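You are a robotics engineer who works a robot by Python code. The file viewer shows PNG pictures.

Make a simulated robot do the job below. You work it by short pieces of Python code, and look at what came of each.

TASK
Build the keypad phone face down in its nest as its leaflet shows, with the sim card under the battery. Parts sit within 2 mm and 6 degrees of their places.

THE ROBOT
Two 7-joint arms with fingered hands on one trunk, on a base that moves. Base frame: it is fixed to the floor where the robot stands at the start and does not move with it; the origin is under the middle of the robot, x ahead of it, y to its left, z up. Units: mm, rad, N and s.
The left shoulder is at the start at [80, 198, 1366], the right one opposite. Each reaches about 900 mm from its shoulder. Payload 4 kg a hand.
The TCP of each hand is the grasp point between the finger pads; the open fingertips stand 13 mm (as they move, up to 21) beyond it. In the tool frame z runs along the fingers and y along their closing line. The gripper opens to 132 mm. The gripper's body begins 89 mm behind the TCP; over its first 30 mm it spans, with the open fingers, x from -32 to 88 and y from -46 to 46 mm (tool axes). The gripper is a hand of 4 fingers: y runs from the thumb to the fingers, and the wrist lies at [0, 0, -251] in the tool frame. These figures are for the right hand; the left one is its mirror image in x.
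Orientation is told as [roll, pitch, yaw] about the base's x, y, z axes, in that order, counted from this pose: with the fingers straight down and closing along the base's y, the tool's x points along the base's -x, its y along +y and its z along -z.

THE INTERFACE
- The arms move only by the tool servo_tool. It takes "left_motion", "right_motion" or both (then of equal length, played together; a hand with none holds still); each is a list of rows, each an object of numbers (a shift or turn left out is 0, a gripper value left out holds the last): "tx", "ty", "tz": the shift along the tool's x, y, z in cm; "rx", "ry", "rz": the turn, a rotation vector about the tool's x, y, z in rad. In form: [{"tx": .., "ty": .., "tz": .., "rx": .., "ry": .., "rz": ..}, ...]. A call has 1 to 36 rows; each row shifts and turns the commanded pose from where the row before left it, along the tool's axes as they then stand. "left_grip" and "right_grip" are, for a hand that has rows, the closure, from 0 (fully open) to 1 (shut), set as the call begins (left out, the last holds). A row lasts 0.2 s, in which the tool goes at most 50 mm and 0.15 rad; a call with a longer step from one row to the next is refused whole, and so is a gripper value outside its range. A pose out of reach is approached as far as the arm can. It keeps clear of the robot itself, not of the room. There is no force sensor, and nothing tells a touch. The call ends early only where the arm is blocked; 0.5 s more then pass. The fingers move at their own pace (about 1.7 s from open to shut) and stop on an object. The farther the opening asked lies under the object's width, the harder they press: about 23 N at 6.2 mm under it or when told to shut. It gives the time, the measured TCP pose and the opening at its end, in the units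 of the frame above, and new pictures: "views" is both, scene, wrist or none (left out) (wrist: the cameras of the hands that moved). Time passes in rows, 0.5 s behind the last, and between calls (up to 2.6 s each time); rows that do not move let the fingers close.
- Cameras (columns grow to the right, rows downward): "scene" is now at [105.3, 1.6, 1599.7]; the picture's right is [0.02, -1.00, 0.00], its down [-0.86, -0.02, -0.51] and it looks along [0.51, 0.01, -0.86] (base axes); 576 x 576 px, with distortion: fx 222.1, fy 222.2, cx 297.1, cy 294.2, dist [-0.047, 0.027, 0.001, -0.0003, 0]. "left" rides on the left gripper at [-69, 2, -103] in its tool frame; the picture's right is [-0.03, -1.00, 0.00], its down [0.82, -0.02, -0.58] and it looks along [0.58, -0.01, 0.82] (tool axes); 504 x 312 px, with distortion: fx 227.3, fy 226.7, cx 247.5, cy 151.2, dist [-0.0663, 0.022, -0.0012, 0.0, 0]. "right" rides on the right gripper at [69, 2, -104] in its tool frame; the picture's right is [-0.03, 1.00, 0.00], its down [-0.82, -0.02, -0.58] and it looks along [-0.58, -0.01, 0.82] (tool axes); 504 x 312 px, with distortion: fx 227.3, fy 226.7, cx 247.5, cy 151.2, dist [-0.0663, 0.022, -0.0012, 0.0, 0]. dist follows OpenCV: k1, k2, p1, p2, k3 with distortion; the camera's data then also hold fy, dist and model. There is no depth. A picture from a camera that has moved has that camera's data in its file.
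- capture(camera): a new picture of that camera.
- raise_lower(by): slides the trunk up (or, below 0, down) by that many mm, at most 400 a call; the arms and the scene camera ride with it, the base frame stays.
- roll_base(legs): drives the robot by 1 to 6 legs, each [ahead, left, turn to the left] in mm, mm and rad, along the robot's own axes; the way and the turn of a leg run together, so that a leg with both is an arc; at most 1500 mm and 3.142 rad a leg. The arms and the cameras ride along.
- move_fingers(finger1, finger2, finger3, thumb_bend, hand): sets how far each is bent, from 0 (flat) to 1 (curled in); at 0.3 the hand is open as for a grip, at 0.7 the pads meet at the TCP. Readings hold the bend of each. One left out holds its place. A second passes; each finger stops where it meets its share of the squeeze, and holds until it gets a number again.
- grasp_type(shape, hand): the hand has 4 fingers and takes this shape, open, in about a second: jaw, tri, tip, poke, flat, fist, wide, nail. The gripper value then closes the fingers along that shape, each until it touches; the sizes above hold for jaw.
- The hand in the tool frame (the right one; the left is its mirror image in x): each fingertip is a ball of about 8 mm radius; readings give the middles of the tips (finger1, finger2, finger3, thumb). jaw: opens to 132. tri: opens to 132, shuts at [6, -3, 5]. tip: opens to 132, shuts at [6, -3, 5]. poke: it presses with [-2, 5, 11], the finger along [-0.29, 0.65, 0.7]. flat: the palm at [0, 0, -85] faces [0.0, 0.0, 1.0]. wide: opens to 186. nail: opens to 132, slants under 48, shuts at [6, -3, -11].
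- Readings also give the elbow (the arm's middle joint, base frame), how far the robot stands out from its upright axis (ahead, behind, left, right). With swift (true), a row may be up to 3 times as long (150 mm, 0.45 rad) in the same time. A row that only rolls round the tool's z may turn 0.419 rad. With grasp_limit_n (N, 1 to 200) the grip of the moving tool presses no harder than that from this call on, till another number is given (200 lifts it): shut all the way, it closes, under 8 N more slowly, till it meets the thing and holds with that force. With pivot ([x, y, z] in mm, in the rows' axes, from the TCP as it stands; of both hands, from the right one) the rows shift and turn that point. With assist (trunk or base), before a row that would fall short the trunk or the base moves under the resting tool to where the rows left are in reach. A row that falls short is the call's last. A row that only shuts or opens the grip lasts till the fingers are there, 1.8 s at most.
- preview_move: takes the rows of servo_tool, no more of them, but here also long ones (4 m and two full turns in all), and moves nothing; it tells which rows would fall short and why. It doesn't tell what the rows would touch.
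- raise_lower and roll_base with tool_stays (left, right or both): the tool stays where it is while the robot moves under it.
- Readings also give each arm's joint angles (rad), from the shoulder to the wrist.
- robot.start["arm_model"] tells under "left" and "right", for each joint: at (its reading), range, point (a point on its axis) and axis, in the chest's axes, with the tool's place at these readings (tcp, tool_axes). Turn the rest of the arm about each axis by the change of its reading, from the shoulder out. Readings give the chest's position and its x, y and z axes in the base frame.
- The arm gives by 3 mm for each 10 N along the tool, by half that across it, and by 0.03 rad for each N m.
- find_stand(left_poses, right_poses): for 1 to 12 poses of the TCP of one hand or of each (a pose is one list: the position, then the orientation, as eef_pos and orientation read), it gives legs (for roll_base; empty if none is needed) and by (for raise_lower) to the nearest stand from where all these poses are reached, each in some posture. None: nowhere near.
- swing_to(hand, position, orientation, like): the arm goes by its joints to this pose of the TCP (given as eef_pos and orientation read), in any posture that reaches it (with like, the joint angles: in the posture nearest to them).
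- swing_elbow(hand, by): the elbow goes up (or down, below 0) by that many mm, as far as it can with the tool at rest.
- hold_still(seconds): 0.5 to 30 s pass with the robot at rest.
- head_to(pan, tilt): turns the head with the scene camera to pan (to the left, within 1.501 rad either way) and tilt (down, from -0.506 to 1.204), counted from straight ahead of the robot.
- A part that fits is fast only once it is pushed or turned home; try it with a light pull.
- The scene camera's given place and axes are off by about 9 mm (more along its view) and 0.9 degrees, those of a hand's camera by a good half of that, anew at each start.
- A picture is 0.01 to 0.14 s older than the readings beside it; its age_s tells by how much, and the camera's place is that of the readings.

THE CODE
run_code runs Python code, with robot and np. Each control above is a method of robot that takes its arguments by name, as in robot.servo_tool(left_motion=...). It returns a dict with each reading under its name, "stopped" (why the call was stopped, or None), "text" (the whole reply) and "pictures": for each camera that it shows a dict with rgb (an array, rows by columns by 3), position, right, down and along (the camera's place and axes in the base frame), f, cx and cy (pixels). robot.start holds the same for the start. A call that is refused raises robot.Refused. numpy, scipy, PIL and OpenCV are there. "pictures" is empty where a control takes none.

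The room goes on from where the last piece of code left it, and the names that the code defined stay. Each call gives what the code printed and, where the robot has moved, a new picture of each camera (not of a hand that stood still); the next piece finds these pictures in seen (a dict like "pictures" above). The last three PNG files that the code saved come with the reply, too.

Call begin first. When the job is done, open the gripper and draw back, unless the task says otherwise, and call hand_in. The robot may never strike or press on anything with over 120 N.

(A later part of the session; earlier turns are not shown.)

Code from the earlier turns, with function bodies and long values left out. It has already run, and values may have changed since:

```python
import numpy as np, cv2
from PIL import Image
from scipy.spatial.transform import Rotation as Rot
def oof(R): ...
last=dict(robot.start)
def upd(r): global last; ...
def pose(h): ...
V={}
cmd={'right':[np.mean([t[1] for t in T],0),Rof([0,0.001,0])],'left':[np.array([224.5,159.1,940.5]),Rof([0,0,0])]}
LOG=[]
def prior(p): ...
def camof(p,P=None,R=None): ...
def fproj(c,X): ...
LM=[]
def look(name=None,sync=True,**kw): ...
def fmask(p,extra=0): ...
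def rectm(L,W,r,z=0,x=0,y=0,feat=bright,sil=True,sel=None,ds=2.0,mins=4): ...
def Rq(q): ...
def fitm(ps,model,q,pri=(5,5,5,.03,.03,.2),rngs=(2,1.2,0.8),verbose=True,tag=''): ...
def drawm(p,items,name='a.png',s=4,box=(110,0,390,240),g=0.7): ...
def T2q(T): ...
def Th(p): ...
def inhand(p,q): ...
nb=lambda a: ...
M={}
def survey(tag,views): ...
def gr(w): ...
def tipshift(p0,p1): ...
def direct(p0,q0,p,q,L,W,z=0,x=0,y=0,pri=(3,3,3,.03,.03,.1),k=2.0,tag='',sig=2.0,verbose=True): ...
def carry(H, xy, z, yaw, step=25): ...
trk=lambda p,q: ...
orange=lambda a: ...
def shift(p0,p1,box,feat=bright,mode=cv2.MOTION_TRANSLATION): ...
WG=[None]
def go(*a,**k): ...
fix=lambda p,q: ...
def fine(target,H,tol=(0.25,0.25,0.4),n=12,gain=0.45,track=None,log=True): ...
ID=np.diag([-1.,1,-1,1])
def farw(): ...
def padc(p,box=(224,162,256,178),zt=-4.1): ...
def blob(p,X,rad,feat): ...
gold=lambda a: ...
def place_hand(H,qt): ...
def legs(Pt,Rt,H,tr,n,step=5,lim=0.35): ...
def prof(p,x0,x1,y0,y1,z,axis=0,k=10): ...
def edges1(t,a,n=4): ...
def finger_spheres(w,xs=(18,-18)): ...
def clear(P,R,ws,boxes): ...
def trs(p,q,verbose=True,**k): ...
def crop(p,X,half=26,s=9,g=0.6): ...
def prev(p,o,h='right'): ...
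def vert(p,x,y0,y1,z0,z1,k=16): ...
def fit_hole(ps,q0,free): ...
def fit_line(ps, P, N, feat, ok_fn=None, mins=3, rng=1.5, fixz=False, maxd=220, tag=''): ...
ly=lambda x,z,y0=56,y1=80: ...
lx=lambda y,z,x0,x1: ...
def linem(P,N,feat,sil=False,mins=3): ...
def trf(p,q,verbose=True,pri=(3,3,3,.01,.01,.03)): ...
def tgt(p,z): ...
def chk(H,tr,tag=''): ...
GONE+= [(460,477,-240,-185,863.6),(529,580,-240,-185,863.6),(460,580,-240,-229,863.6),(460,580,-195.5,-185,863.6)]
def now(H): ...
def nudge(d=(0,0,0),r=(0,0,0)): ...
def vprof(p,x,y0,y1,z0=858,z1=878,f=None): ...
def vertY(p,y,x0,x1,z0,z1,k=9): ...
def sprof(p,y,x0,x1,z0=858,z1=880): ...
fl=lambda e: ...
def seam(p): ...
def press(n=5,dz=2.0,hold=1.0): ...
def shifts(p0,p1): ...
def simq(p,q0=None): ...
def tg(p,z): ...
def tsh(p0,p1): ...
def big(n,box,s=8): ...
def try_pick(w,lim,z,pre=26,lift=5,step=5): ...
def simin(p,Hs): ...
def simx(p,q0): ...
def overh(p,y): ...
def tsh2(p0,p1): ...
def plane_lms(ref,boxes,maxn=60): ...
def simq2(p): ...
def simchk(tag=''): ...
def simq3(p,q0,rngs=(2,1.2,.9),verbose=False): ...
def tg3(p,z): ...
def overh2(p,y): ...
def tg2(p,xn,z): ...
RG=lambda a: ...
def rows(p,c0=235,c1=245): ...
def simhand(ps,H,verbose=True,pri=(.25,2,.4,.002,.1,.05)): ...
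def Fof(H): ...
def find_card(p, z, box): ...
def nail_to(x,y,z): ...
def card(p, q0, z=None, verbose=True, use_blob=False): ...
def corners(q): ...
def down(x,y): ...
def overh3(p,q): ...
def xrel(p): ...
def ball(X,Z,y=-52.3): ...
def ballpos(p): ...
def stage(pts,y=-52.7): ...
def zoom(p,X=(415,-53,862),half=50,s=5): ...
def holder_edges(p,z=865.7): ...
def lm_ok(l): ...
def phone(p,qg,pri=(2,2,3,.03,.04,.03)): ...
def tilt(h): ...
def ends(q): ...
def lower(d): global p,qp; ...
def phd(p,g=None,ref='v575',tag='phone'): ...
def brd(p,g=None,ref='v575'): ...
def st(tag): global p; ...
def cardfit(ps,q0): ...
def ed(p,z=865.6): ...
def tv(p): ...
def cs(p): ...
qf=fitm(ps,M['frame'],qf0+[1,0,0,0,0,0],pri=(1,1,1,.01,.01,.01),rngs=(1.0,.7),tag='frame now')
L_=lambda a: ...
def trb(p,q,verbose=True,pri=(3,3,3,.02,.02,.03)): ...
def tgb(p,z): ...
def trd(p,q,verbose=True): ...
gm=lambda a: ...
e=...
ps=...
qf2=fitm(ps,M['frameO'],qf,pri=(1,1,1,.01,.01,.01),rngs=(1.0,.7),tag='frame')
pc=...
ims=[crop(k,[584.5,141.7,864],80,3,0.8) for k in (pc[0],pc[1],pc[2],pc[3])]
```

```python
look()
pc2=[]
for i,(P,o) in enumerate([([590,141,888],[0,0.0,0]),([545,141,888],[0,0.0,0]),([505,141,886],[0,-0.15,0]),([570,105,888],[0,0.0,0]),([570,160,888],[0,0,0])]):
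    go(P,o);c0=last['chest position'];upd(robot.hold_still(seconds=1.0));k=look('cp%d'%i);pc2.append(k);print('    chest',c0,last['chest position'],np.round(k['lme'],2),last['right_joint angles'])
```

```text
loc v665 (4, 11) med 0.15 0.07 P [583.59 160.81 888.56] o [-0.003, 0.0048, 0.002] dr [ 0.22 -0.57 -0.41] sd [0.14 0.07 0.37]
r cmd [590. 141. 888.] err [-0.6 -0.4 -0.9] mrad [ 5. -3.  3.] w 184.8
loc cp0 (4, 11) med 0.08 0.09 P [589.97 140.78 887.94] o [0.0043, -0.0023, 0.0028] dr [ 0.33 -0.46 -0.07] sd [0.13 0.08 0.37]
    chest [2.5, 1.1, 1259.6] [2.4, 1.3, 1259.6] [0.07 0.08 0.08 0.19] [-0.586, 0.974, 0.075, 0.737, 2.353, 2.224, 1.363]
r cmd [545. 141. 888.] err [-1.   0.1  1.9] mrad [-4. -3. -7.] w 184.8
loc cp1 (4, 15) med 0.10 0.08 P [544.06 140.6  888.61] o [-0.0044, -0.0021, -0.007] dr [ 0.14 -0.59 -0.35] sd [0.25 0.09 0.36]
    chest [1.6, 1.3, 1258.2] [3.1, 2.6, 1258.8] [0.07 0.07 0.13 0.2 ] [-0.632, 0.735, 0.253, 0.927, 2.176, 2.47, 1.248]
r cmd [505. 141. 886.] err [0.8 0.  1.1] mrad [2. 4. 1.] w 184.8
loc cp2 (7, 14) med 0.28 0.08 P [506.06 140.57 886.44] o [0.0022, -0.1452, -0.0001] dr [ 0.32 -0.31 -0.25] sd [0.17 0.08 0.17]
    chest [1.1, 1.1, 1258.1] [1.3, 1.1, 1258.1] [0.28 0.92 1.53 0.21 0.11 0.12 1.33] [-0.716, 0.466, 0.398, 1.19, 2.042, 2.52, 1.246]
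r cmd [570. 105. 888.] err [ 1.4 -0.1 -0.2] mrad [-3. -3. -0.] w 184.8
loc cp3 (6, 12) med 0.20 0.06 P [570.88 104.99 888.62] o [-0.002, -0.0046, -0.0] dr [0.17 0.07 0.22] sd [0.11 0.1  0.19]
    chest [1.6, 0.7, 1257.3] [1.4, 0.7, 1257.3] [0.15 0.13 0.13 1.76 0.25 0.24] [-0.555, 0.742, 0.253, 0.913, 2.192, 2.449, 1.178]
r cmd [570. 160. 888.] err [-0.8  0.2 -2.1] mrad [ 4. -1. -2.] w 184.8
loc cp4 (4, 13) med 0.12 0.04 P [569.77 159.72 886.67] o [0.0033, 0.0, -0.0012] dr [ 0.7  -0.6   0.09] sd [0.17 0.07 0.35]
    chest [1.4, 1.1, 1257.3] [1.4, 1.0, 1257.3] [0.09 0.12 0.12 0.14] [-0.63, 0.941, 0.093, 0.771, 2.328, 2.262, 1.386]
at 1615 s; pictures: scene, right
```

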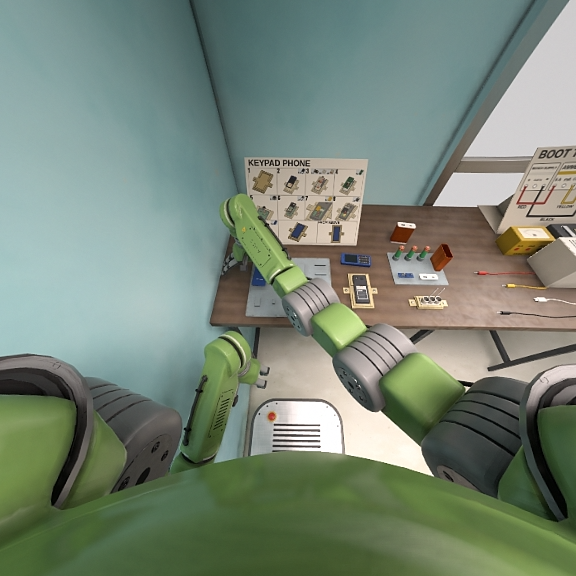

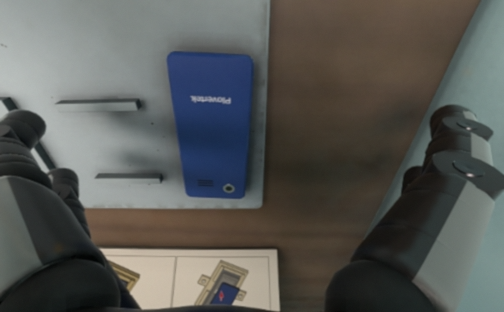

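```python
qcv=np.array([584.48,141.69,863.1,0,0,-0.0667])
dk=lambda a:-RG(a)
M['cover']=[rectm(112,48,5,feat=dk,sil=True,ds=1.5)]
for z_ in (None,):
    q=fitm(pc2,M['cover'],qcv,pri=(2,2,2,.01,.01,.02),rngs=(1.5,1.0,.7),tag='cover')
for k in pc2: fitm([k],M['cover'],q,pri=(2,2,2,.002,.002,.02),rngs=(1.0,.7),tag=k['name'])
def cprof(p,q,u0,u1,v0,v1,z,axis=0):
    us=np.arange(u0,u1,0.1 if axis==0 else 0.5);vs=np.arange(v0,v1,0.5 if axis==0 else 0.1);U,W=np.meshgrid(us,vs,indexing='ij');X=np.stack([U,W,np.zeros_like(U)],-1)@Rq(q*[1,1,1,0,0,1]).T+[q[0],q[1],z]
    uv=fproj(camof(p),X).astype(np.float32);g=cv2.remap(p['rgb'].astype(np.float32),uv[...,0],uv[...,1],cv2.INTER_CUBIC)
    return (us,g.mean(1)) if axis==0 else (vs,g.mean(0))
for k in pc2+[V['ba1'],V['ba0']]:
    cl=Rq(q*[1,1,1,0,0,1]).T@(camof(k)['position']-[q[0],q[1],863])
    t,g=cprof(k,q,-62,-48,-14,14,863);t2,g2=cprof(k,q,48,62,-14,14,863);t3,g3=cprof(k,q,-22,8,-30,30,863,1)
    print(k['name'],np.round(cl),'near',fl(edges1(t,RG(g),3)),'B-R',fl(edges1(t,g[:,2]-g[:,0],1)),'far',fl(edges1(t2,RG(g2),1)),'sides',fl(edges1(t3,RG(g3),2)))
Image.fromarray(np.vstack([crop(k,[530,145,863],45,11,0.6)[330:660] for k in(pc2[1],pc2[2],V['ba1'])])).save('a.png')
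```

```text
cover [584.59 141.51 863.37   0.54  -0.05  -3.66] sd [0.11 0.02 0.04 0.12 0.07 0.02] n 552 med 0.12
cp0 [584.31 141.58 863.17   0.48  -0.02  -3.55] sd [0.13 0.02 0.08 0.1  0.09 0.03] n 151 med 0.07
cp1 [584.99 141.43 863.48   0.43   0.1   -3.69] sd [0.23 0.03 0.13 0.1  0.1  0.04] n 121 med 0.12
cp2 [584.6  141.62 862.78   0.54  -0.12  -3.94] sd [2.   0.14 0.12 0.11 0.11 0.05] n 113 med 0.14
cp3 [584.35 141.27 863.97   0.37   0.02  -3.69] sd [1.42 0.51 1.31 0.1  0.11 0.08] n 80 med 0.06
cp4 [581.73 142.51 865.78   0.5   -0.11  -3.61] sd [0.2  0.04 0.12 0.1  0.11 0.05] n 125 med 0.12
cp0 [-63.   1. 130.] near [(-60.5, 68), (-59.8, 72), (-56.0, -33)] B-R [(-56.1, 44)] far [(55.8, 19)] sides [(-24.0, -25), (24.1, 14)]
cp1 [-109.   -1.  130.] near [(-60.2, -6), (-56.9, -18), (-55.7, 10)] B-R [(-56.3, 23)] far [(56.8, 24)] sides [(-27.7, -4), (-24.2, -14)]
cp2 [-161.   -5.  117.] near [(-61.7, -8), (-55.8, 16), (-52.8, -3)] B-R [(-57.2, 11)] far [(57.6, 19)] sides [(-23.7, -25), (24.1, 14)]
cp3 [-80. -35. 130.] near [(-61.2, -6), (-59.8, -7), (-56.7, -24)] B-R [(-56.3, 39)] far [(56.8, 21)] sides [(-22.5, -6), (24.3, 20)]
cp4 [-84.  19. 129.] near [(-59.7, -7), (-56.5, -30), (-54.3, 8)] B-R [(-56.2, 39)] far [(56.2, 36)] sides [(-23.9, -18), (27.4, 7)]
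ba1 [-223.   -9.  132.] near [(-61.8, -4), (-55.5, 14), (-52.0, -1)] B-R [(-56.7, 9)] far [(58.3, 9)] sides [(-23.8, -23), (24.2, 12)]
ba0 [-179.   -5.  137.] near [(-61.7, -7), (-58.1, -4), (-55.6, 12)] B-R [(-57.3, 10)] far [(57.9, 20)] sides [(-24.1, -22), (-23.5, -22)]
at 1615 s; pictures: a.png
```

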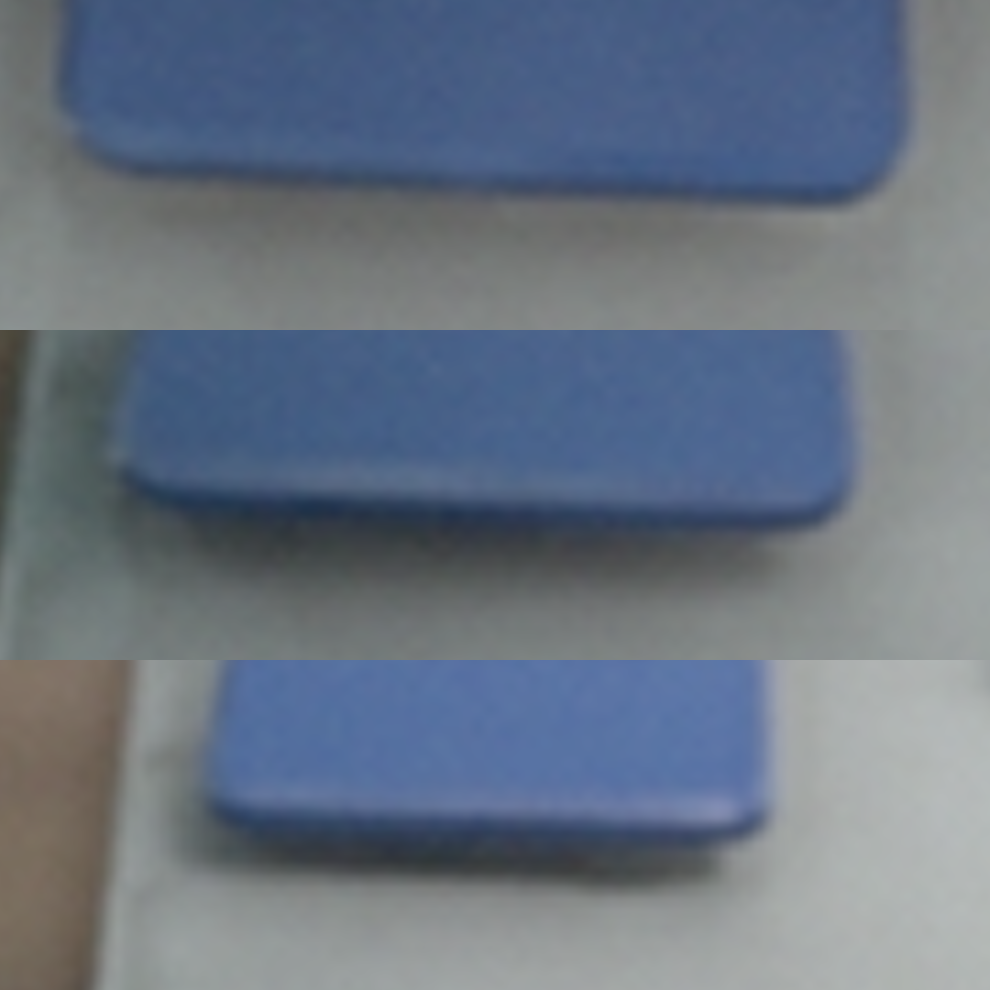

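```python
qcv=np.array([584.55,141.52,863.2,0,0,np.radians(-3.66)])
M['cover']=[rectm(112,48,5,feat=dk,sil=False,ds=1.5,sel=lambda S:S[:,2]<0.3)]
def trc(p,q,verbose=True,pri=(3,3,3,.002,.002,.02)): return fitm([p],M['cover'],q,pri=pri,rngs=(1.3,.9,.7),tag='cover',verbose=verbose)
go([584.5,141.5,900],[0,0,-0.064],quiet=True)
upd(robot.grasp_type(shape='nail',hand='right'))
go([584.5,141.5,885],grip=gr(46),pad=9,grasp_limit_n=200);print(last['right_fingertips'])
go([584.5,141.5,871],quiet=True,step=6,settle=1.2)
def tgc(p,z):
    q=trc(p,qcv,False);print('  cover',q[:3],np.degrees(q[5]),'hand o',np.round(oof(p['est'][1])*1000),'dr',p['est'][0]-prior(p)[0],p['nlm']);return [qcv[0],q[1],z]
p,_,_=fine(lambda p:tgc(p,866.5),ID,tol=(1,.4,.7),n=4)
q=trc(p,qcv);drawm(p,[(M['cover'],q)])
```

```text
r cmd [584.5 141.5 885. ] err [-0.2  1.3 -0.5] mrad [2. 1. 2.] w 48.3
[[18.1, 32.0, -11.1], [-17.5, 31.4, -11.4], [-18.0, -32.1, -11.2], [18.2, -32.0, -10.0]]
  cover [584.48 141.89 862.85] -3.1905833941304866 hand o [  1.   1. -62.] dr [ 0.5  -0.39 -0.17] (4, 6)
0 err [-0.34 -0.85 -5.02]  48.3
  cover [584.3  141.6  863.42] -3.632071802478803 hand o [  2.   2. -62.] dr [ 0.1  -0.17 -0.32] (4, 5)
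1 err [ 0.24 -0.45 -1.15] cmd [ 0.   -0.38 -4.26] got [-0.58 -0.68 -3.87] 48.3
  cover [584.27 141.66 863.39] -3.5405103874742534 hand o [  2.   2. -61.] dr [ 0.18 -0.5  -0.53] (4, 5)
2 err [ 0.14 -0.43 -0.24] cmd [ 0.   -0.2  -0.52] got [ 0.09  0.04 -0.91] 48.3
  cover [584.26 141.58 863.46] -3.6425968741725696 hand o [  2.   2. -61.] dr [ 0.17 -0.46 -0.53] (4, 5)
3 err [ 0.15 -0.5  -0.2 ] cmd [ 0.  -0.2  0. ] got [-0.   -0.01 -0.04] 48.3
part [584.4  142.09 866.7 ] [ 0.12  0.09 -3.51] hand [584.4  142.09 866.7 ] nlm (4, 5)
cover [584.26 141.58 863.46  -0.01   0.04  -3.64] sd [0.03 0.02 0.08 0.11 0.09 0.04] n 105 med 0.04
at 1625 s; pictures: scene, right, a.png
```

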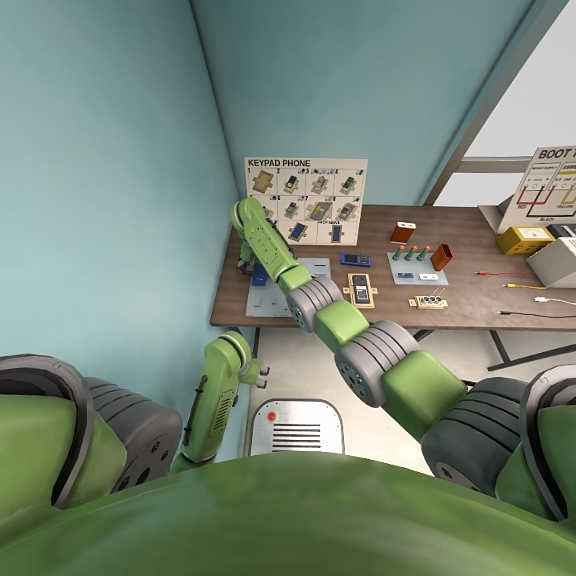

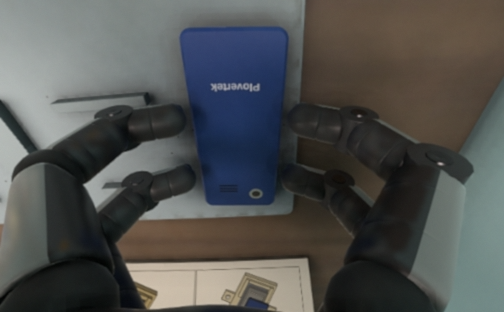

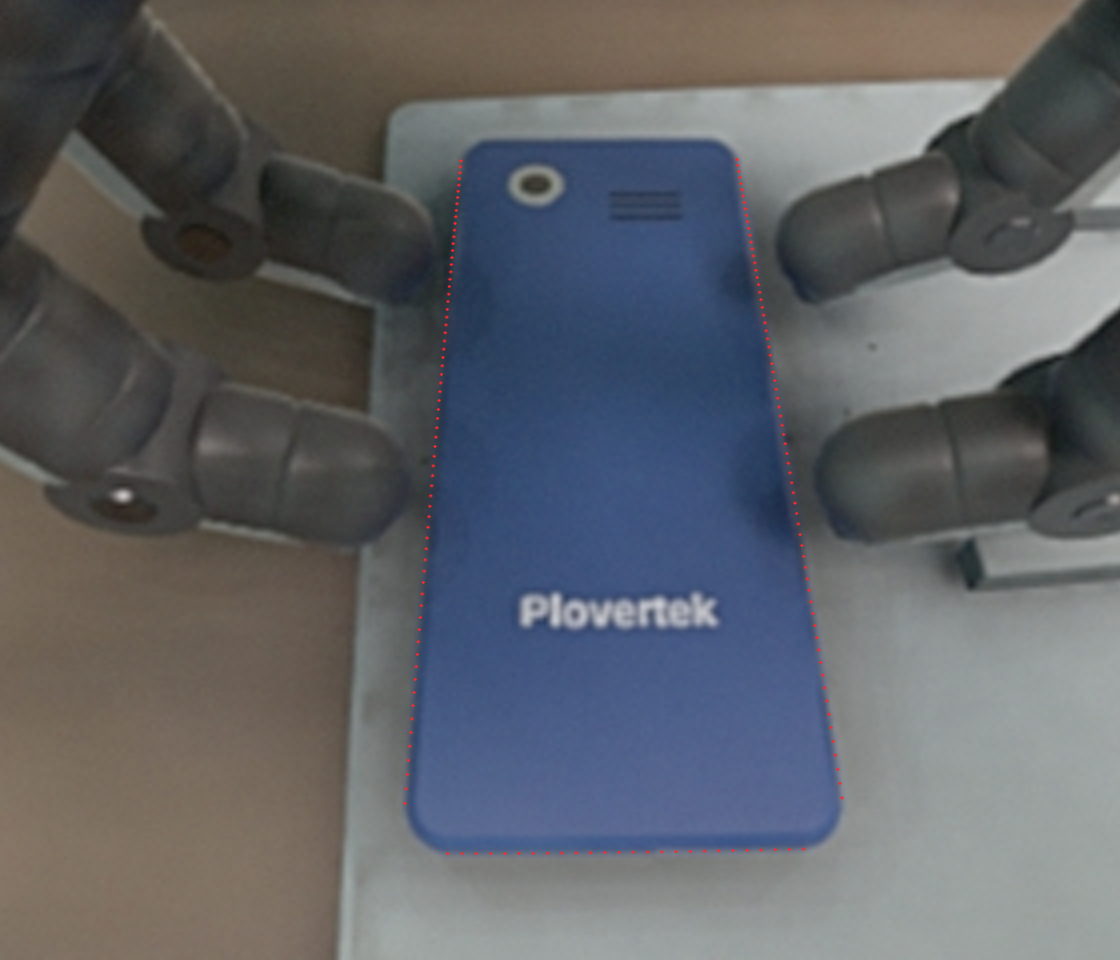

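```python
p,_,_=fine(lambda p:tgc(p,860.1),ID,tol=(1,.45,.25),n=9)
pcb=p;qcb=trc(p,qcv);print(inhand(p,qcb)[:3,3],last['right_fingertips'])
drawm(p,[(M['cover'],qcb)])
```

```text
cover [584.28 141.57 863.48] -3.6582225674226954 hand o [  2.   2. -61.] dr [ 0.18 -0.47 -0.54] (4, 5)
0 err [ 0.14 -0.51 -6.59]  48.3
  cover [584.42 141.53 863.29] -3.7440447693346792 hand o [  1.   3. -62.] dr [ 0.1  -0.05 -0.18] (4, 6)
1 err [-0.13  0.3  -0.96] cmd [ 0.   -0.23 -5.6 ] got [ 0.26 -0.85 -5.62] 48.3
  cover [584.4  141.53 863.34] -3.7391146737167107 hand o [  1.   3. -62.] dr [ 0.09 -0.05 -0.18] (4, 6)
2 err [-0.12  0.3  -1.01] cmd [ 0.    0.13 -0.43] got [-0.01 -0.    0.05] 48.3
  cover [584.28 141.99 863.4 ] -3.098578382614115 hand o [  1.   1. -62.] dr [ 0.7  -0.51 -0.36] (4, 6)
3 err [-0.15  0.79 -0.38] cmd [ 0.    0.14 -0.46] got [ 0.03 -0.02 -0.63] 48.3
  cover [584.2  141.62 863.17] -3.5826387172039382 hand o [  2.   2. -62.] dr [ 0.68  0.56 -0.1 ] (4, 6)
4 err [ 0.71 -0.56  0.89] cmd [ 0.    0.35 -0.17] got [-0.86  0.96 -1.27] 48.3
  cover [584.44 141.62 863.01] -3.59960566880562 hand o [  2.   1. -62.] dr [-0.31  0.42 -0.02] (4, 6)
5 err [-0.18 -0.69  0.34] cmd [ 0.32 -0.25  0.4 ] got [0.89 0.14 0.55] 48.3
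  cover [584.46 141.73 862.82] -3.4417270000796405 hand o [  2.   1. -62.] dr [-0.3   0.43 -0.  ] (4, 6)
6 err [-0.18 -0.59  0.32] cmd [ 0.   -0.31  0.15] got [0.01 0.01 0.02] 48.3
  cover [584.35 142.02 863.17] -3.0320164978912296 hand o [  1.   2. -61.] dr [ 0.21  0.49 -0.12] (4, 6)
7 err [-0.21  0.67  0.12] cmd [ 0.   -0.27  0.15] got [ 0.03 -0.97  0.21] 48.3
  cover [584.35 141.99 863.04] -3.067446520107947 hand o [  1.   2. -61.] dr [ 0.22  0.51 -0.12] (4, 6)
8 err [-0.22  0.66  0.11] cmd [0.  0.3 0. ] got [ 0.01 -0.03  0.01] 48.3
part [584.77 141.33 859.99] [ 0.08  0.12 -3.51] hand [584.77 141.33 859.99] nlm (4, 6)
cover [584.35 141.99 863.04   0.02   0.15  -3.07] sd [0.03 0.04 0.11 0.11 0.11 0.05] n 99 med 0.12
[ 0.47  0.64 -3.04] [[18.1, 32.0, -11.1], [-17.5, 31.4, -11.4], [-18.0, -32.1, -11.2], [18.2, -32.0, -10.0]]
at 1632 s; pictures: scene, right, a.png
```

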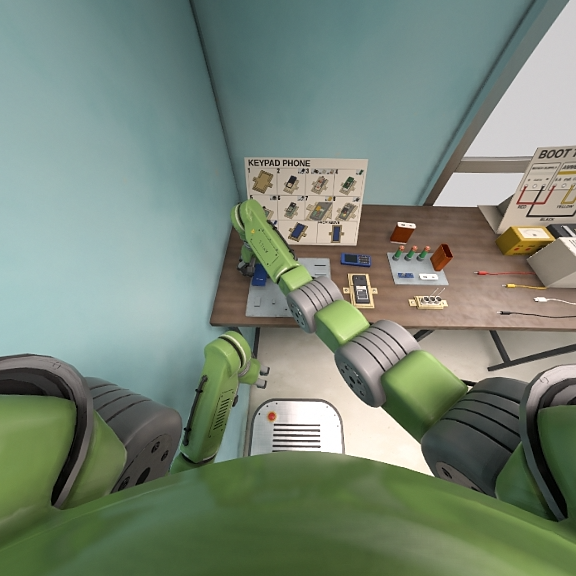

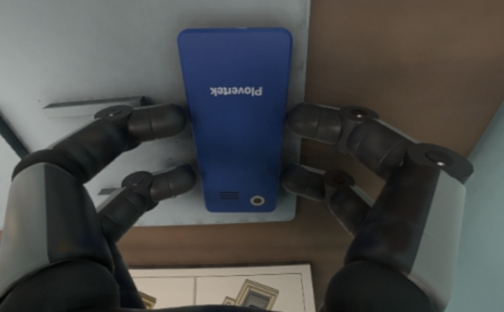

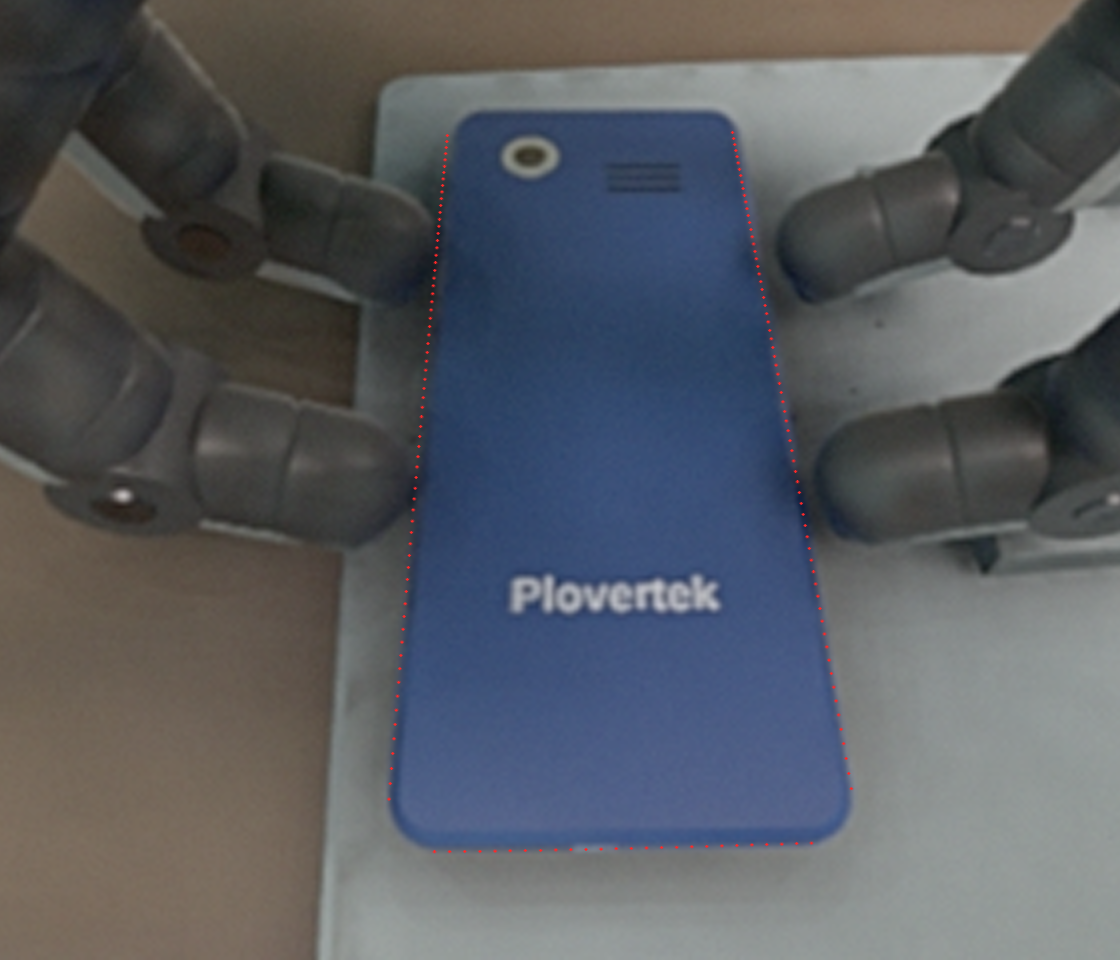

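```python
qcb=np.array([584.4,141.55,863.2,0,0,np.radians(-3.66)])
def trk(p,q,verbose=True):
    if p['shape']!='wide': fmask(p)
    return direct(pcb,qcb,p,q,90,38,z=1.9,x=6,pri=(3,3,3,.03,.03,.05),tag='cover',verbose=verbose)
go(d=[0,0,0],grip=gr(42.7),pad=4,grasp_limit_n=200);print(last['right_fingertips'])
p=look();q=trk(p,qcb)
go(d=[0,0,0],grip=gr(38.0),pad=9,grasp_limit_n=2);print(last['right_fingertips'])
p=look();q=trk(p,q);H=inhand(p,q);print(H[:3,3]);WG[0]=last['right_width']
GONE.append((525,645,112,170,862))
H,p,q=chk(H,trk,'before')
go(d=[0,0,3.5],step=1.5,quiet=True,settle=1.0);H,p,q=chk(H,trk,'lift')
drawm(p,[(M['cover'],q)])
```

```text
r cmd [584.77 141.33 859.99] err [ 0.33 -0.43 -0.29] mrad [ 1. -1. -1.] w 42.6
[[18.0, 30.3, -10.7], [-17.8, 30.1, -11.6], [-18.1, -29.8, -10.7], [18.3, -30.0, -11.5]]
loc v684 (4, 6) med 2.41 0.08 P [584.87 141.42 859.7 ] o [0.0013, 0.0021, -0.0614] dr [ 0.31  0.6  -0.41] sd [0.27 0.14 0.49]
cover [584.63 140.53 862.44   0.17  -0.31  -3.45] ncc 0.980 sd [0.1  0.02 0.18 0.26 0.14 0.03]
r cmd [584.87 141.42 859.7 ] err [ 0.23 -0.52  0.2 ] mrad [ 1. -1. -1.] w 41.0
[[18.1, 29.1, -10.9], [-17.8, 28.2, -10.8], [-18.1, -27.8, -10.6], [17.8, -27.8, -9.8]]
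loc v685 (4, 6) med 0.19 0.11 P [584.66 141.14 860.83] o [0.0015, 0.002, -0.0612] dr [0.1  0.27 0.52] sd [0.14 0.07 0.32]
cover [584.4  141.52 863.4    0.73  -0.25  -3.98] ncc 0.970 sd [0.11 0.02 0.19 0.25 0.15 0.03]
[ 0.28  0.36 -2.57]
before [ 0.3   0.36 -2.6 ] [ 0.62 -0.35 -0.47] 41.0
lift [ 0.33  0.33 -2.62] [ 0.5  -0.25 -0.51] 41.0
at 1639 s; pictures: scene, right, a.png
```

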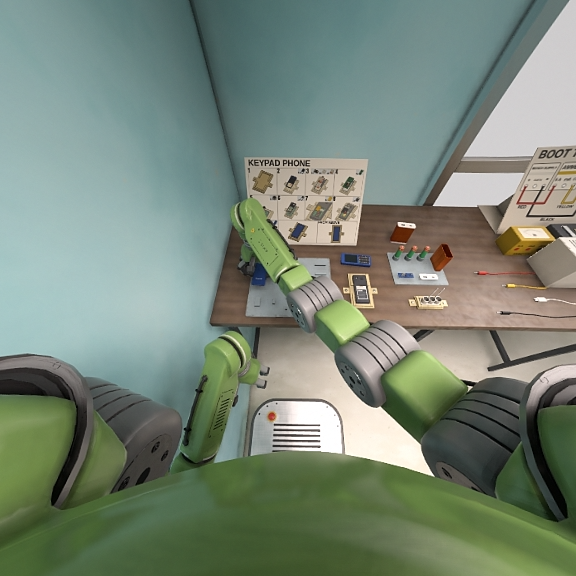

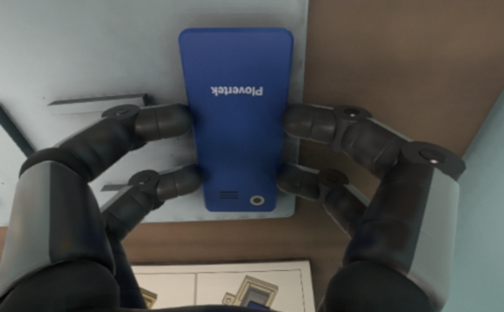

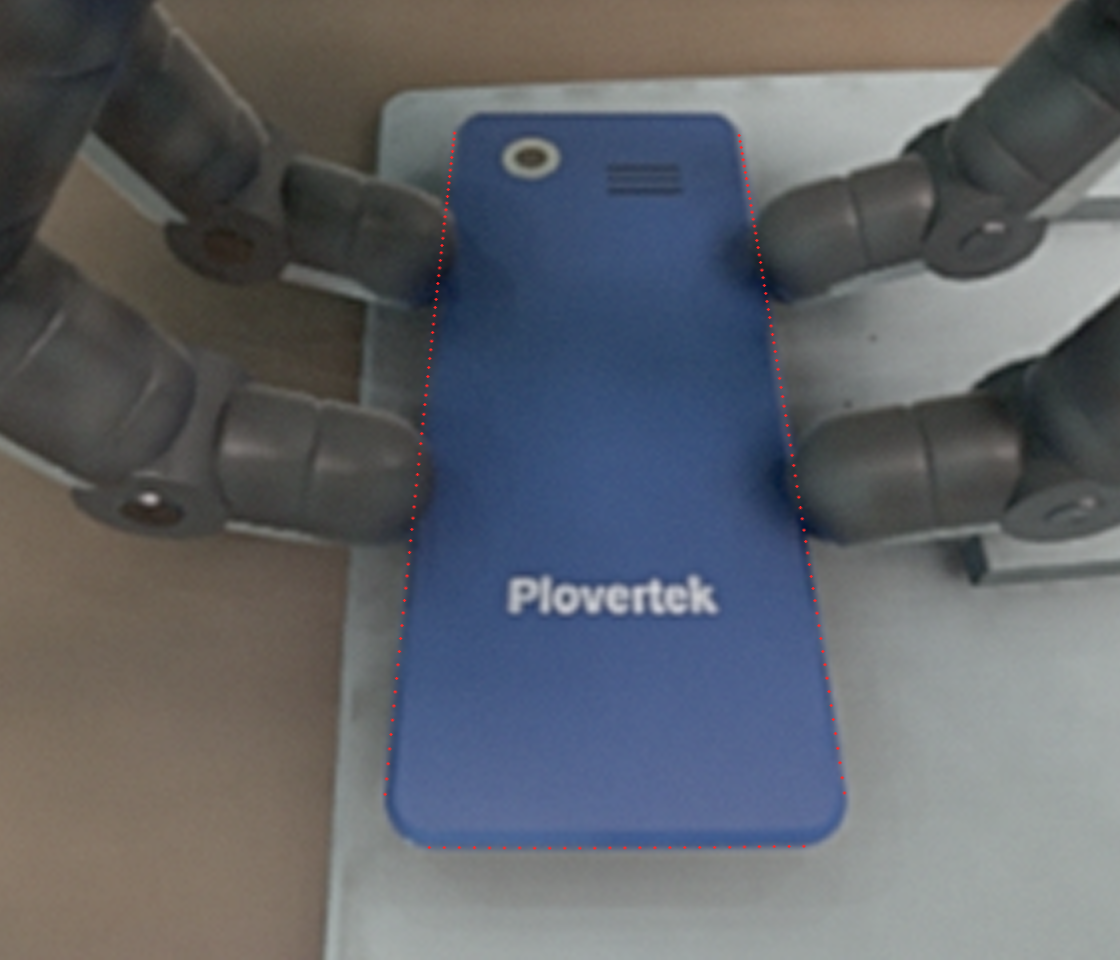

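```python
H0=H.copy()
for d in([0,-4,0],[0,4,0],[-4,0,0],[4,0,0]):
    go(d=d,step=4,quiet=True);H,p,q=chk(H0,trk,str(d))
upd(robot.hold_still(seconds=3));H,p,q=chk(H0,trk,'wait')
ok=abs(H[2,3]-H0[2,3])<0.3
if ok:
    go(p=np.r_[cmd['right'][0][:2],869],step=3,quiet=True);H,p,q=chk(H0,trk,'up');pcs=[p]
    for i,(P,yw) in enumerate([([572,90,869],-.05),([558,30,869],-.035),([545,-30,869],-.02),([532,-90,871],-.005),([523,-150,876],.005),([520,-212.5,876.5],.006)]):
        go(P,[0,0,yw],step=5,quiet=True);H,p,q=chk(H0,trk,'leg%d'%i);pcs.append(p)
        if abs(H[2,3]-H0[2,3])>0.5: print('changed');break
p=look();q=trk(p,T2q(Th(p)@H));drawm(p,[(M['cover'],q),(M['frameO'],qf2)])
```

```text
[0, -4, 0] [ 0.3   0.32 -2.57] [ 0.55 -0.28 -0.51] 41.0
[0, 4, 0] [ 0.32  0.32 -2.6 ] [ 0.5  -0.25 -0.51] 41.0
[-4, 0, 0] [ 0.3   0.32 -2.54] [ 0.46 -0.26 -0.51] 41.0
[4, 0, 0] [ 0.3   0.32 -2.55] [ 0.54 -0.27 -0.51] 41.0
wait [ 0.31  0.32 -2.58] [ 0.53 -0.26 -0.52] 41.0
up [ 0.3   0.31 -2.56] [ 0.42 -0.24 -0.53] 41.0
leg0 [ 0.28  0.32 -2.51] [ 0.52 -0.27 -0.51] 41.0
leg1 [ 0.24  0.32 -2.4 ] [ 0.59 -0.29 -0.52] 41.0
leg2 [ 0.22  0.31 -2.36] [ 0.6  -0.29 -0.51] 41.0
leg3 [ 0.24  0.3  -2.4 ] [ 0.56 -0.26 -0.52] 41.0
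leg4 [ 0.3   0.29 -2.51] [ 0.49 -0.18 -0.54] 41.0
leg5 [ 0.33  0.27 -2.56] [ 0.32 -0.14 -0.57] 41.0
loc v686 (20, 58) med 0.35 0.06 P [ 519.72 -211.61  877.07] o [-0.0039, 0.0014, 0.0066] dr [ 0.62 -0.2   0.5 ] sd [0.04 0.04 0.09]
cover [ 519.38 -211.34  879.65    0.09   -0.03   -0.19] ncc 0.975 sd [0.1  0.02 0.19 0.26 0.14 0.03]
at 1668 s; pictures: scene, right, a.png
```

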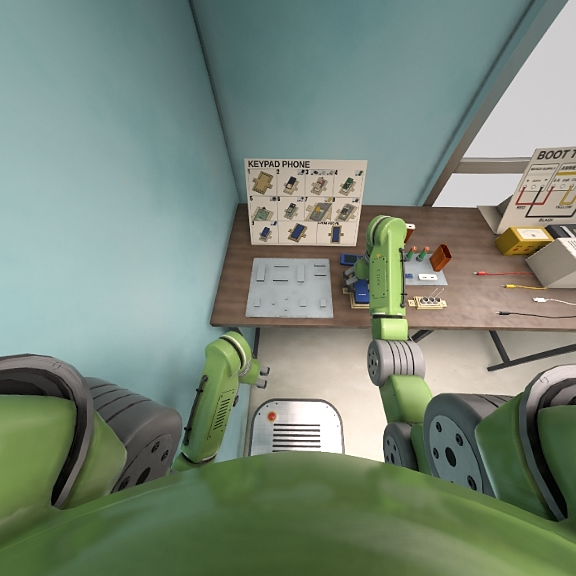

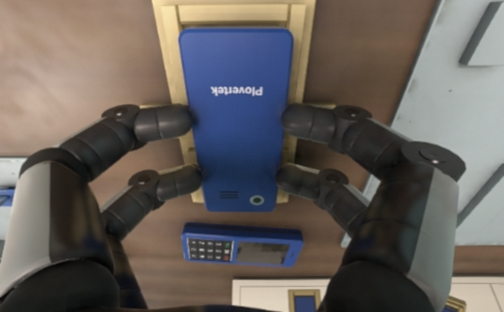

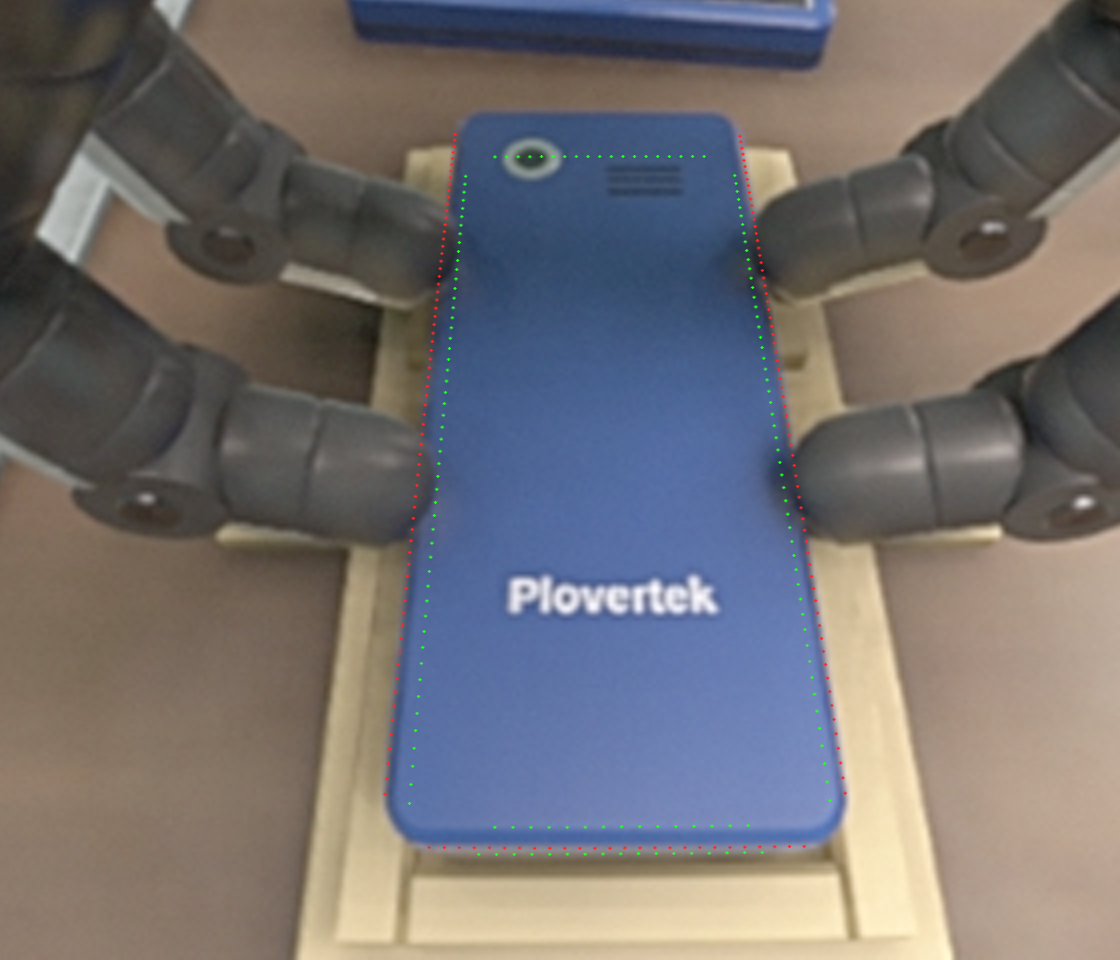

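```python
qq=trc(p,q,pri=(3,3,3,.003,.003,.02));print('direct',q[:3],np.degrees(q[3:]))
for k in pcs[1:5]:
    g=T2q(Th(k)@H0);gg=trc(k,g,False,pri=(3,3,3,.003,.003,.02));print('  edge-in-hand',inhand(k,gg)[:3,3],np.degrees(gg[5]-g[5]))
print('  here',inhand(p,qq)[:3,3],H0[:3,3])
t,g=cprof(p,q,-62,-50,-14,14,q[2]-1.4);print('cover near',fl(edges1(t,RG(g),4)),fl(edges1(t,g[:,2]-g[:,0],1)))
qph=np.array([520.1,-212.22,869.6,0,0,np.radians(-0.12)])
for n in('bc0','bc1','bc2','bc3','bb1','bb2','bb3','sk4'):
    k=V[n];cl=camof(k)['position']-qph[:3];t,g=cprof(k,qph,-60,-50,-14,14,869.6);t2,g2=cprof(k,qph,-50,-20,-28,28,869.6,1);t3,g3=cprof(k,qph,20,50,-28,28,869.6,1)
    print(n,np.round(cl),'near',fl(edges1(t,L_(g),3)),'sides near',[e for e in fl(edges1(t2,RG(g2),8)) if abs(e[0])>22.5],'far',[e for e in fl(edges1(t3,RG(g3),3)) if abs(e[0])>22.5])
```

```text
cover [ 519.62 -211.41  879.82    0.06    0.23   -0.27] sd [0.02 0.03 0.08 0.17 0.11 0.03] n 91 med 0.02
direct [ 519.38 -211.34  879.65] [ 0.09 -0.03 -0.19]
  edge-in-hand [ 0.45  0.21 -2.89] -0.0994917891342372
  edge-in-hand [ 0.4   0.4  -2.79] 0.19745593167649936
  edge-in-hand [ 0.4   0.19 -2.89] -0.10639906388229566
  edge-in-hand [ 0.42  0.11 -3.06] -0.21510081762009609
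  here [ 0.11  0.19 -2.75] [ 0.33  0.33 -2.62]
cover near [(-58.6, -91), (-56.4, 36), (-55.6, -38), (-54.1, 31)] [(-55.7, 86)]
bc0 [-98.   5. 133.] near [(-59.4, -71), (-54.2, -40), (-53.1, 35)] sides near [(-25.3, -50), (24.3, 58)] far [(-24.9, -46), (24.1, 36)]
bc1 [-58.   4. 129.] near [(-58.1, -64), (-56.9, -39), (-53.3, 41)] sides near [(-25.3, -66), (24.3, 64)] far [(-24.7, -35), (24.2, 31)]
bc2 [-43.  44. 133.] near [(-55.3, -64), (-54.7, 375), (-53.0, -2)] sides near [(-24.1, -108), (25.9, 108)] far [(-24.0, -64), (26.0, 60)]
bc3 [-43. -26. 135.] near [(-54.6, -339), (-54.2, 779), (-53.4, -13)] sides near [(-26.7, -78), (-25.6, -31), (23.8, 84)] far [(-26.3, -45), (-25.7, -27), (23.9, 44)]
bb1 [-58.   5. 129.] near [(-58.1, -63), (-56.9, -39), (-53.4, 41)] sides near [(-25.3, -71), (24.4, 68)] far [(-24.7, -38), (24.2, 33)]
bb2 [-43.  44. 134.] near [(-54.9, -72), (-54.4, 407), (-53.3, -8)] sides near [(-24.1, -102), (25.9, 102)] far [(-24.0, -61), (26.0, 56)]
bb3 [-44. -27. 136.] near [(-54.3, -330), (-53.9, 760), (-53.1, -16)] sides near [(-26.7, -74), (-25.6, -34), (23.8, 78)] far [(-26.5, -43), (-25.8, -30), (23.9, 42)]
sk4 [-50.   5. 138.] near [(-58.2, -52), (-54.7, -29), (-53.9, 35)] sides near [(-25.4, -66), (24.4, 66)] far [(-25.2, -42), (24.4, 34)]
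at 1668 s; pictures: none, as the robot has not moved
```

```python
Hc=inhand(p,qq);Hc[:3,3]=[0.2,0.2,-2.72];Hd=inhand(p,q)
Tc=np.array([520.1,-212.3,874.2])
nudge([0,0,0],[-0.001,-0.001,0.0025])
p,q,_=fine(Tc,Hc,tol=(.25,.2,.45),n=14)
q2=trk(p,T2q(Th(p)@Hd));print(inhand(p,q2)[:3,3],Hd[:3,3]);trc(p,q,pri=(3,3,3,.003,.003,.02))
t,g=cprof(p,qph,-62,-50,-14,14,869.6);print('near',fl(edges1(t,RG(g),4)),fl(edges1(t,g[:,2]-g[:,0],1)))
drawm(p,[(M['cover'],q),(M['frameO'],qf2)],s=6,box=(150,0,330,230))
```

```text
0 err [ 0.56 -0.91 -5.61]  41.0
1 err [ 0.82 -0.67 -1.24] cmd [ 0.25 -0.41 -4.77] got [-0.26 -0.24 -4.36] 41.0
2 err [ 0.01  0.34 -0.53] cmd [ 0.37 -0.3  -1.06] got [ 0.81 -1.01 -0.72] 41.0
3 err [0.03 0.41 0.21] cmd [ 0.    0.15 -0.24] got [-0.02 -0.07 -0.74] 41.0
4 err [ 0.14 -0.53 -0.05] cmd [0.   0.19 0.  ] got [-0.11  0.94  0.27] 41.0
5 err [-0.66 -0.55  0.57] cmd [ 0.   -0.24  0.  ] got [ 0.8   0.02 -0.62] 41.0
6 err [ 0.07 -0.33 -0.1 ] cmd [-0.3  -0.25  0.26] got [-0.74 -0.22  0.68] 41.0
7 err [ 0.08 -0.35 -0.11] cmd [ 0.   -0.15  0.  ] got [-0.01  0.02  0.01] 41.0
8 err [ 0.08 -0.35 -0.12] cmd [ 0.   -0.16  0.  ] got [ 0.   -0.    0.01] 41.0
9 err [ 0.16  0.68 -0.35] cmd [ 0.   -0.16  0.  ] got [-0.08 -1.04  0.22] 41.0
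10 err [ 0.15  0.68 -0.38] cmd [ 0.07  0.31 -0.16] got [0.01 0.01 0.04] 41.0
11 err [ 0.27 -0.27  0.21] cmd [ 0.    0.31 -0.17] got [-0.12  0.95 -0.59] 41.0
12 err [ 0.26 -0.26  0.21] cmd [ 0.12 -0.12  0.  ] got [ 0.   -0.01 -0.01] 41.0
13 err [-0.54 -0.24 -0.08] cmd [ 0.12 -0.12  0.  ] got [ 0.81 -0.01  0.29] 41.0
part [ 520.64 -212.06  874.28] [ 0.03  0.18 -0.25] hand [ 520.84 -212.27  871.56] nlm (16, 59)
cover [ 520.5  -212.    874.15    0.05   -0.06   -0.17] ncc 0.975 sd [0.1  0.02 0.19 0.26 0.14 0.03]
[ 0.35  0.26 -2.59] [ 0.34  0.27 -2.59]
cover [ 520.73 -212.02  874.38    0.02    0.3    -0.16] sd [0.02 0.03 0.08 0.17 0.11 0.03] n 93 med 0.03
near [(-58.5, -106), (-55.5, 24), (-54.8, -21), (-53.3, 29)] [(-55.0, 73)]
at 1681 s; pictures: scene, right, a.png
```

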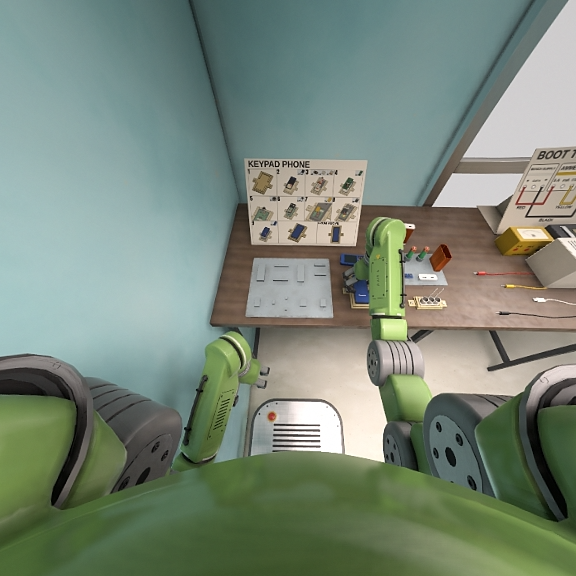

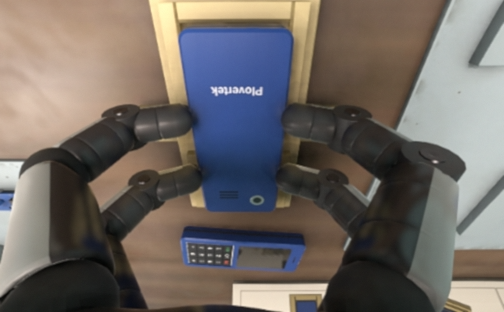

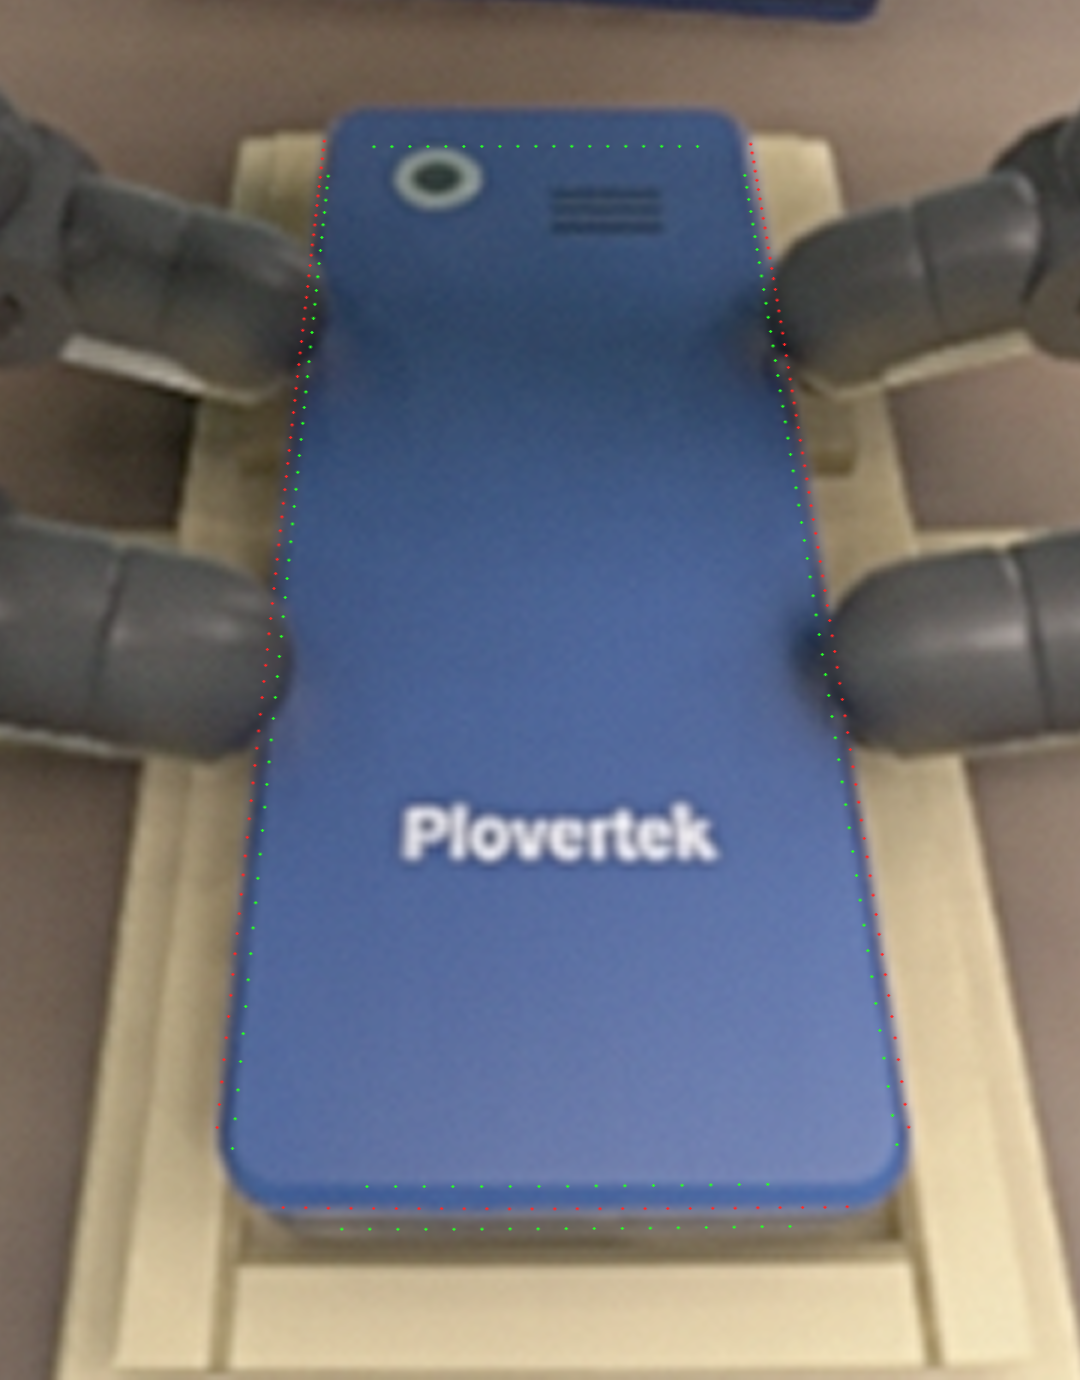

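```python
def rep(tag):
    global p,q,q2,e
    p,q=now(Hc);q2=trk(p,T2q(Th(p)@Hd),False);h=inhand(p,q2);dv=np.degrees(Rot.from_matrix(Hd[:3,:3].T@h[:3,:3]).as_rotvec());e=Tc-q[:3]
    print(tag,q[:3],np.degrees(q[3:]),'slip',h[:3,3]-Hd[:3,3],dv,last['right_width']);return h[:3,3]-Hd[:3,3],dv
e=Tc-q[:3];Tc[2]=873.8
for i in range(14):
    if abs(e[0])<0.25 and abs(e[1])<0.25: break
    nudge([e[0]*0.45,e[1]*0.45,e[2]*0.3],[0.002*(-1)**i,0,0]);rep(i)
if abs(e[0])<0.3 and abs(e[1])<0.3:
    for i in range(6):
        nudge([e[0]*0.4,e[1]*0.4,-min(0.9,max(q[2]-871.2,0.3))]);s,dv=rep('down')
        if s[2]<-0.35 or abs(dv[:2]).max()>0.8: print('touching');break
        if q[2]<871.5: break
drawm(p,[(M['cover'],q),(M['frameO'],qf2)],s=6,box=(150,0,330,230))
```

```text
0 [ 520.67 -212.06  874.25] [ 0.03  0.19 -0.25] slip [ 0. -0. -0.] [-0.01  0.02  0.  ] 41.0
1 [ 520.6  -212.11  873.6 ] [ 0.06  0.19 -0.27] slip [-0.  0.  0.] [0.03 0.02 0.01] 41.0
2 [ 519.59 -212.2   873.92] [ 0.05  0.16 -0.26] slip [ 0.01  0.   -0.03] [ 0.12 -0.01  0.02] 41.0
3 [ 519.57 -212.19  873.93] [ 0.05  0.16 -0.26] slip [ 0.    0.01 -0.02] [ 0.14 -0.02  0.02] 41.0
4 [ 520.39 -213.21  874.24] [ 0.03  0.17 -0.26] slip [ 0.01 -0.   -0.01] [0.01 0.03 0.01] 41.0
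5 [ 520.32 -212.3   873.53] [ 0.09  0.17 -0.27] slip [ 0.   -0.01 -0.  ] [-0.01  0.01  0.  ] 41.0
down [ 520.13 -212.36  873.08] [ 0.09  0.18 -0.27] slip [ 0.   -0.01 -0.01] [0.   0.01 0.01] 41.0
down [ 520.   -212.38  872.32] [ 0.06  0.14 -0.24] slip [ 0.01 -0.   -0.02] [0.02 0.02 0.01] 41.0
down [ 519.95 -212.36  871.53] [ 0.07  0.17 -0.26] slip [ 0.05 -0.01 -0.16] [0.34 0.06 0.03] 41.0
down [ 519.94 -212.34  871.46] [ 0.07  0.16 -0.25] slip [ 0.01 -0.03 -0.17] [0.29 0.03 0.  ] 41.0
at 1690 s; pictures: scene, a.png
```

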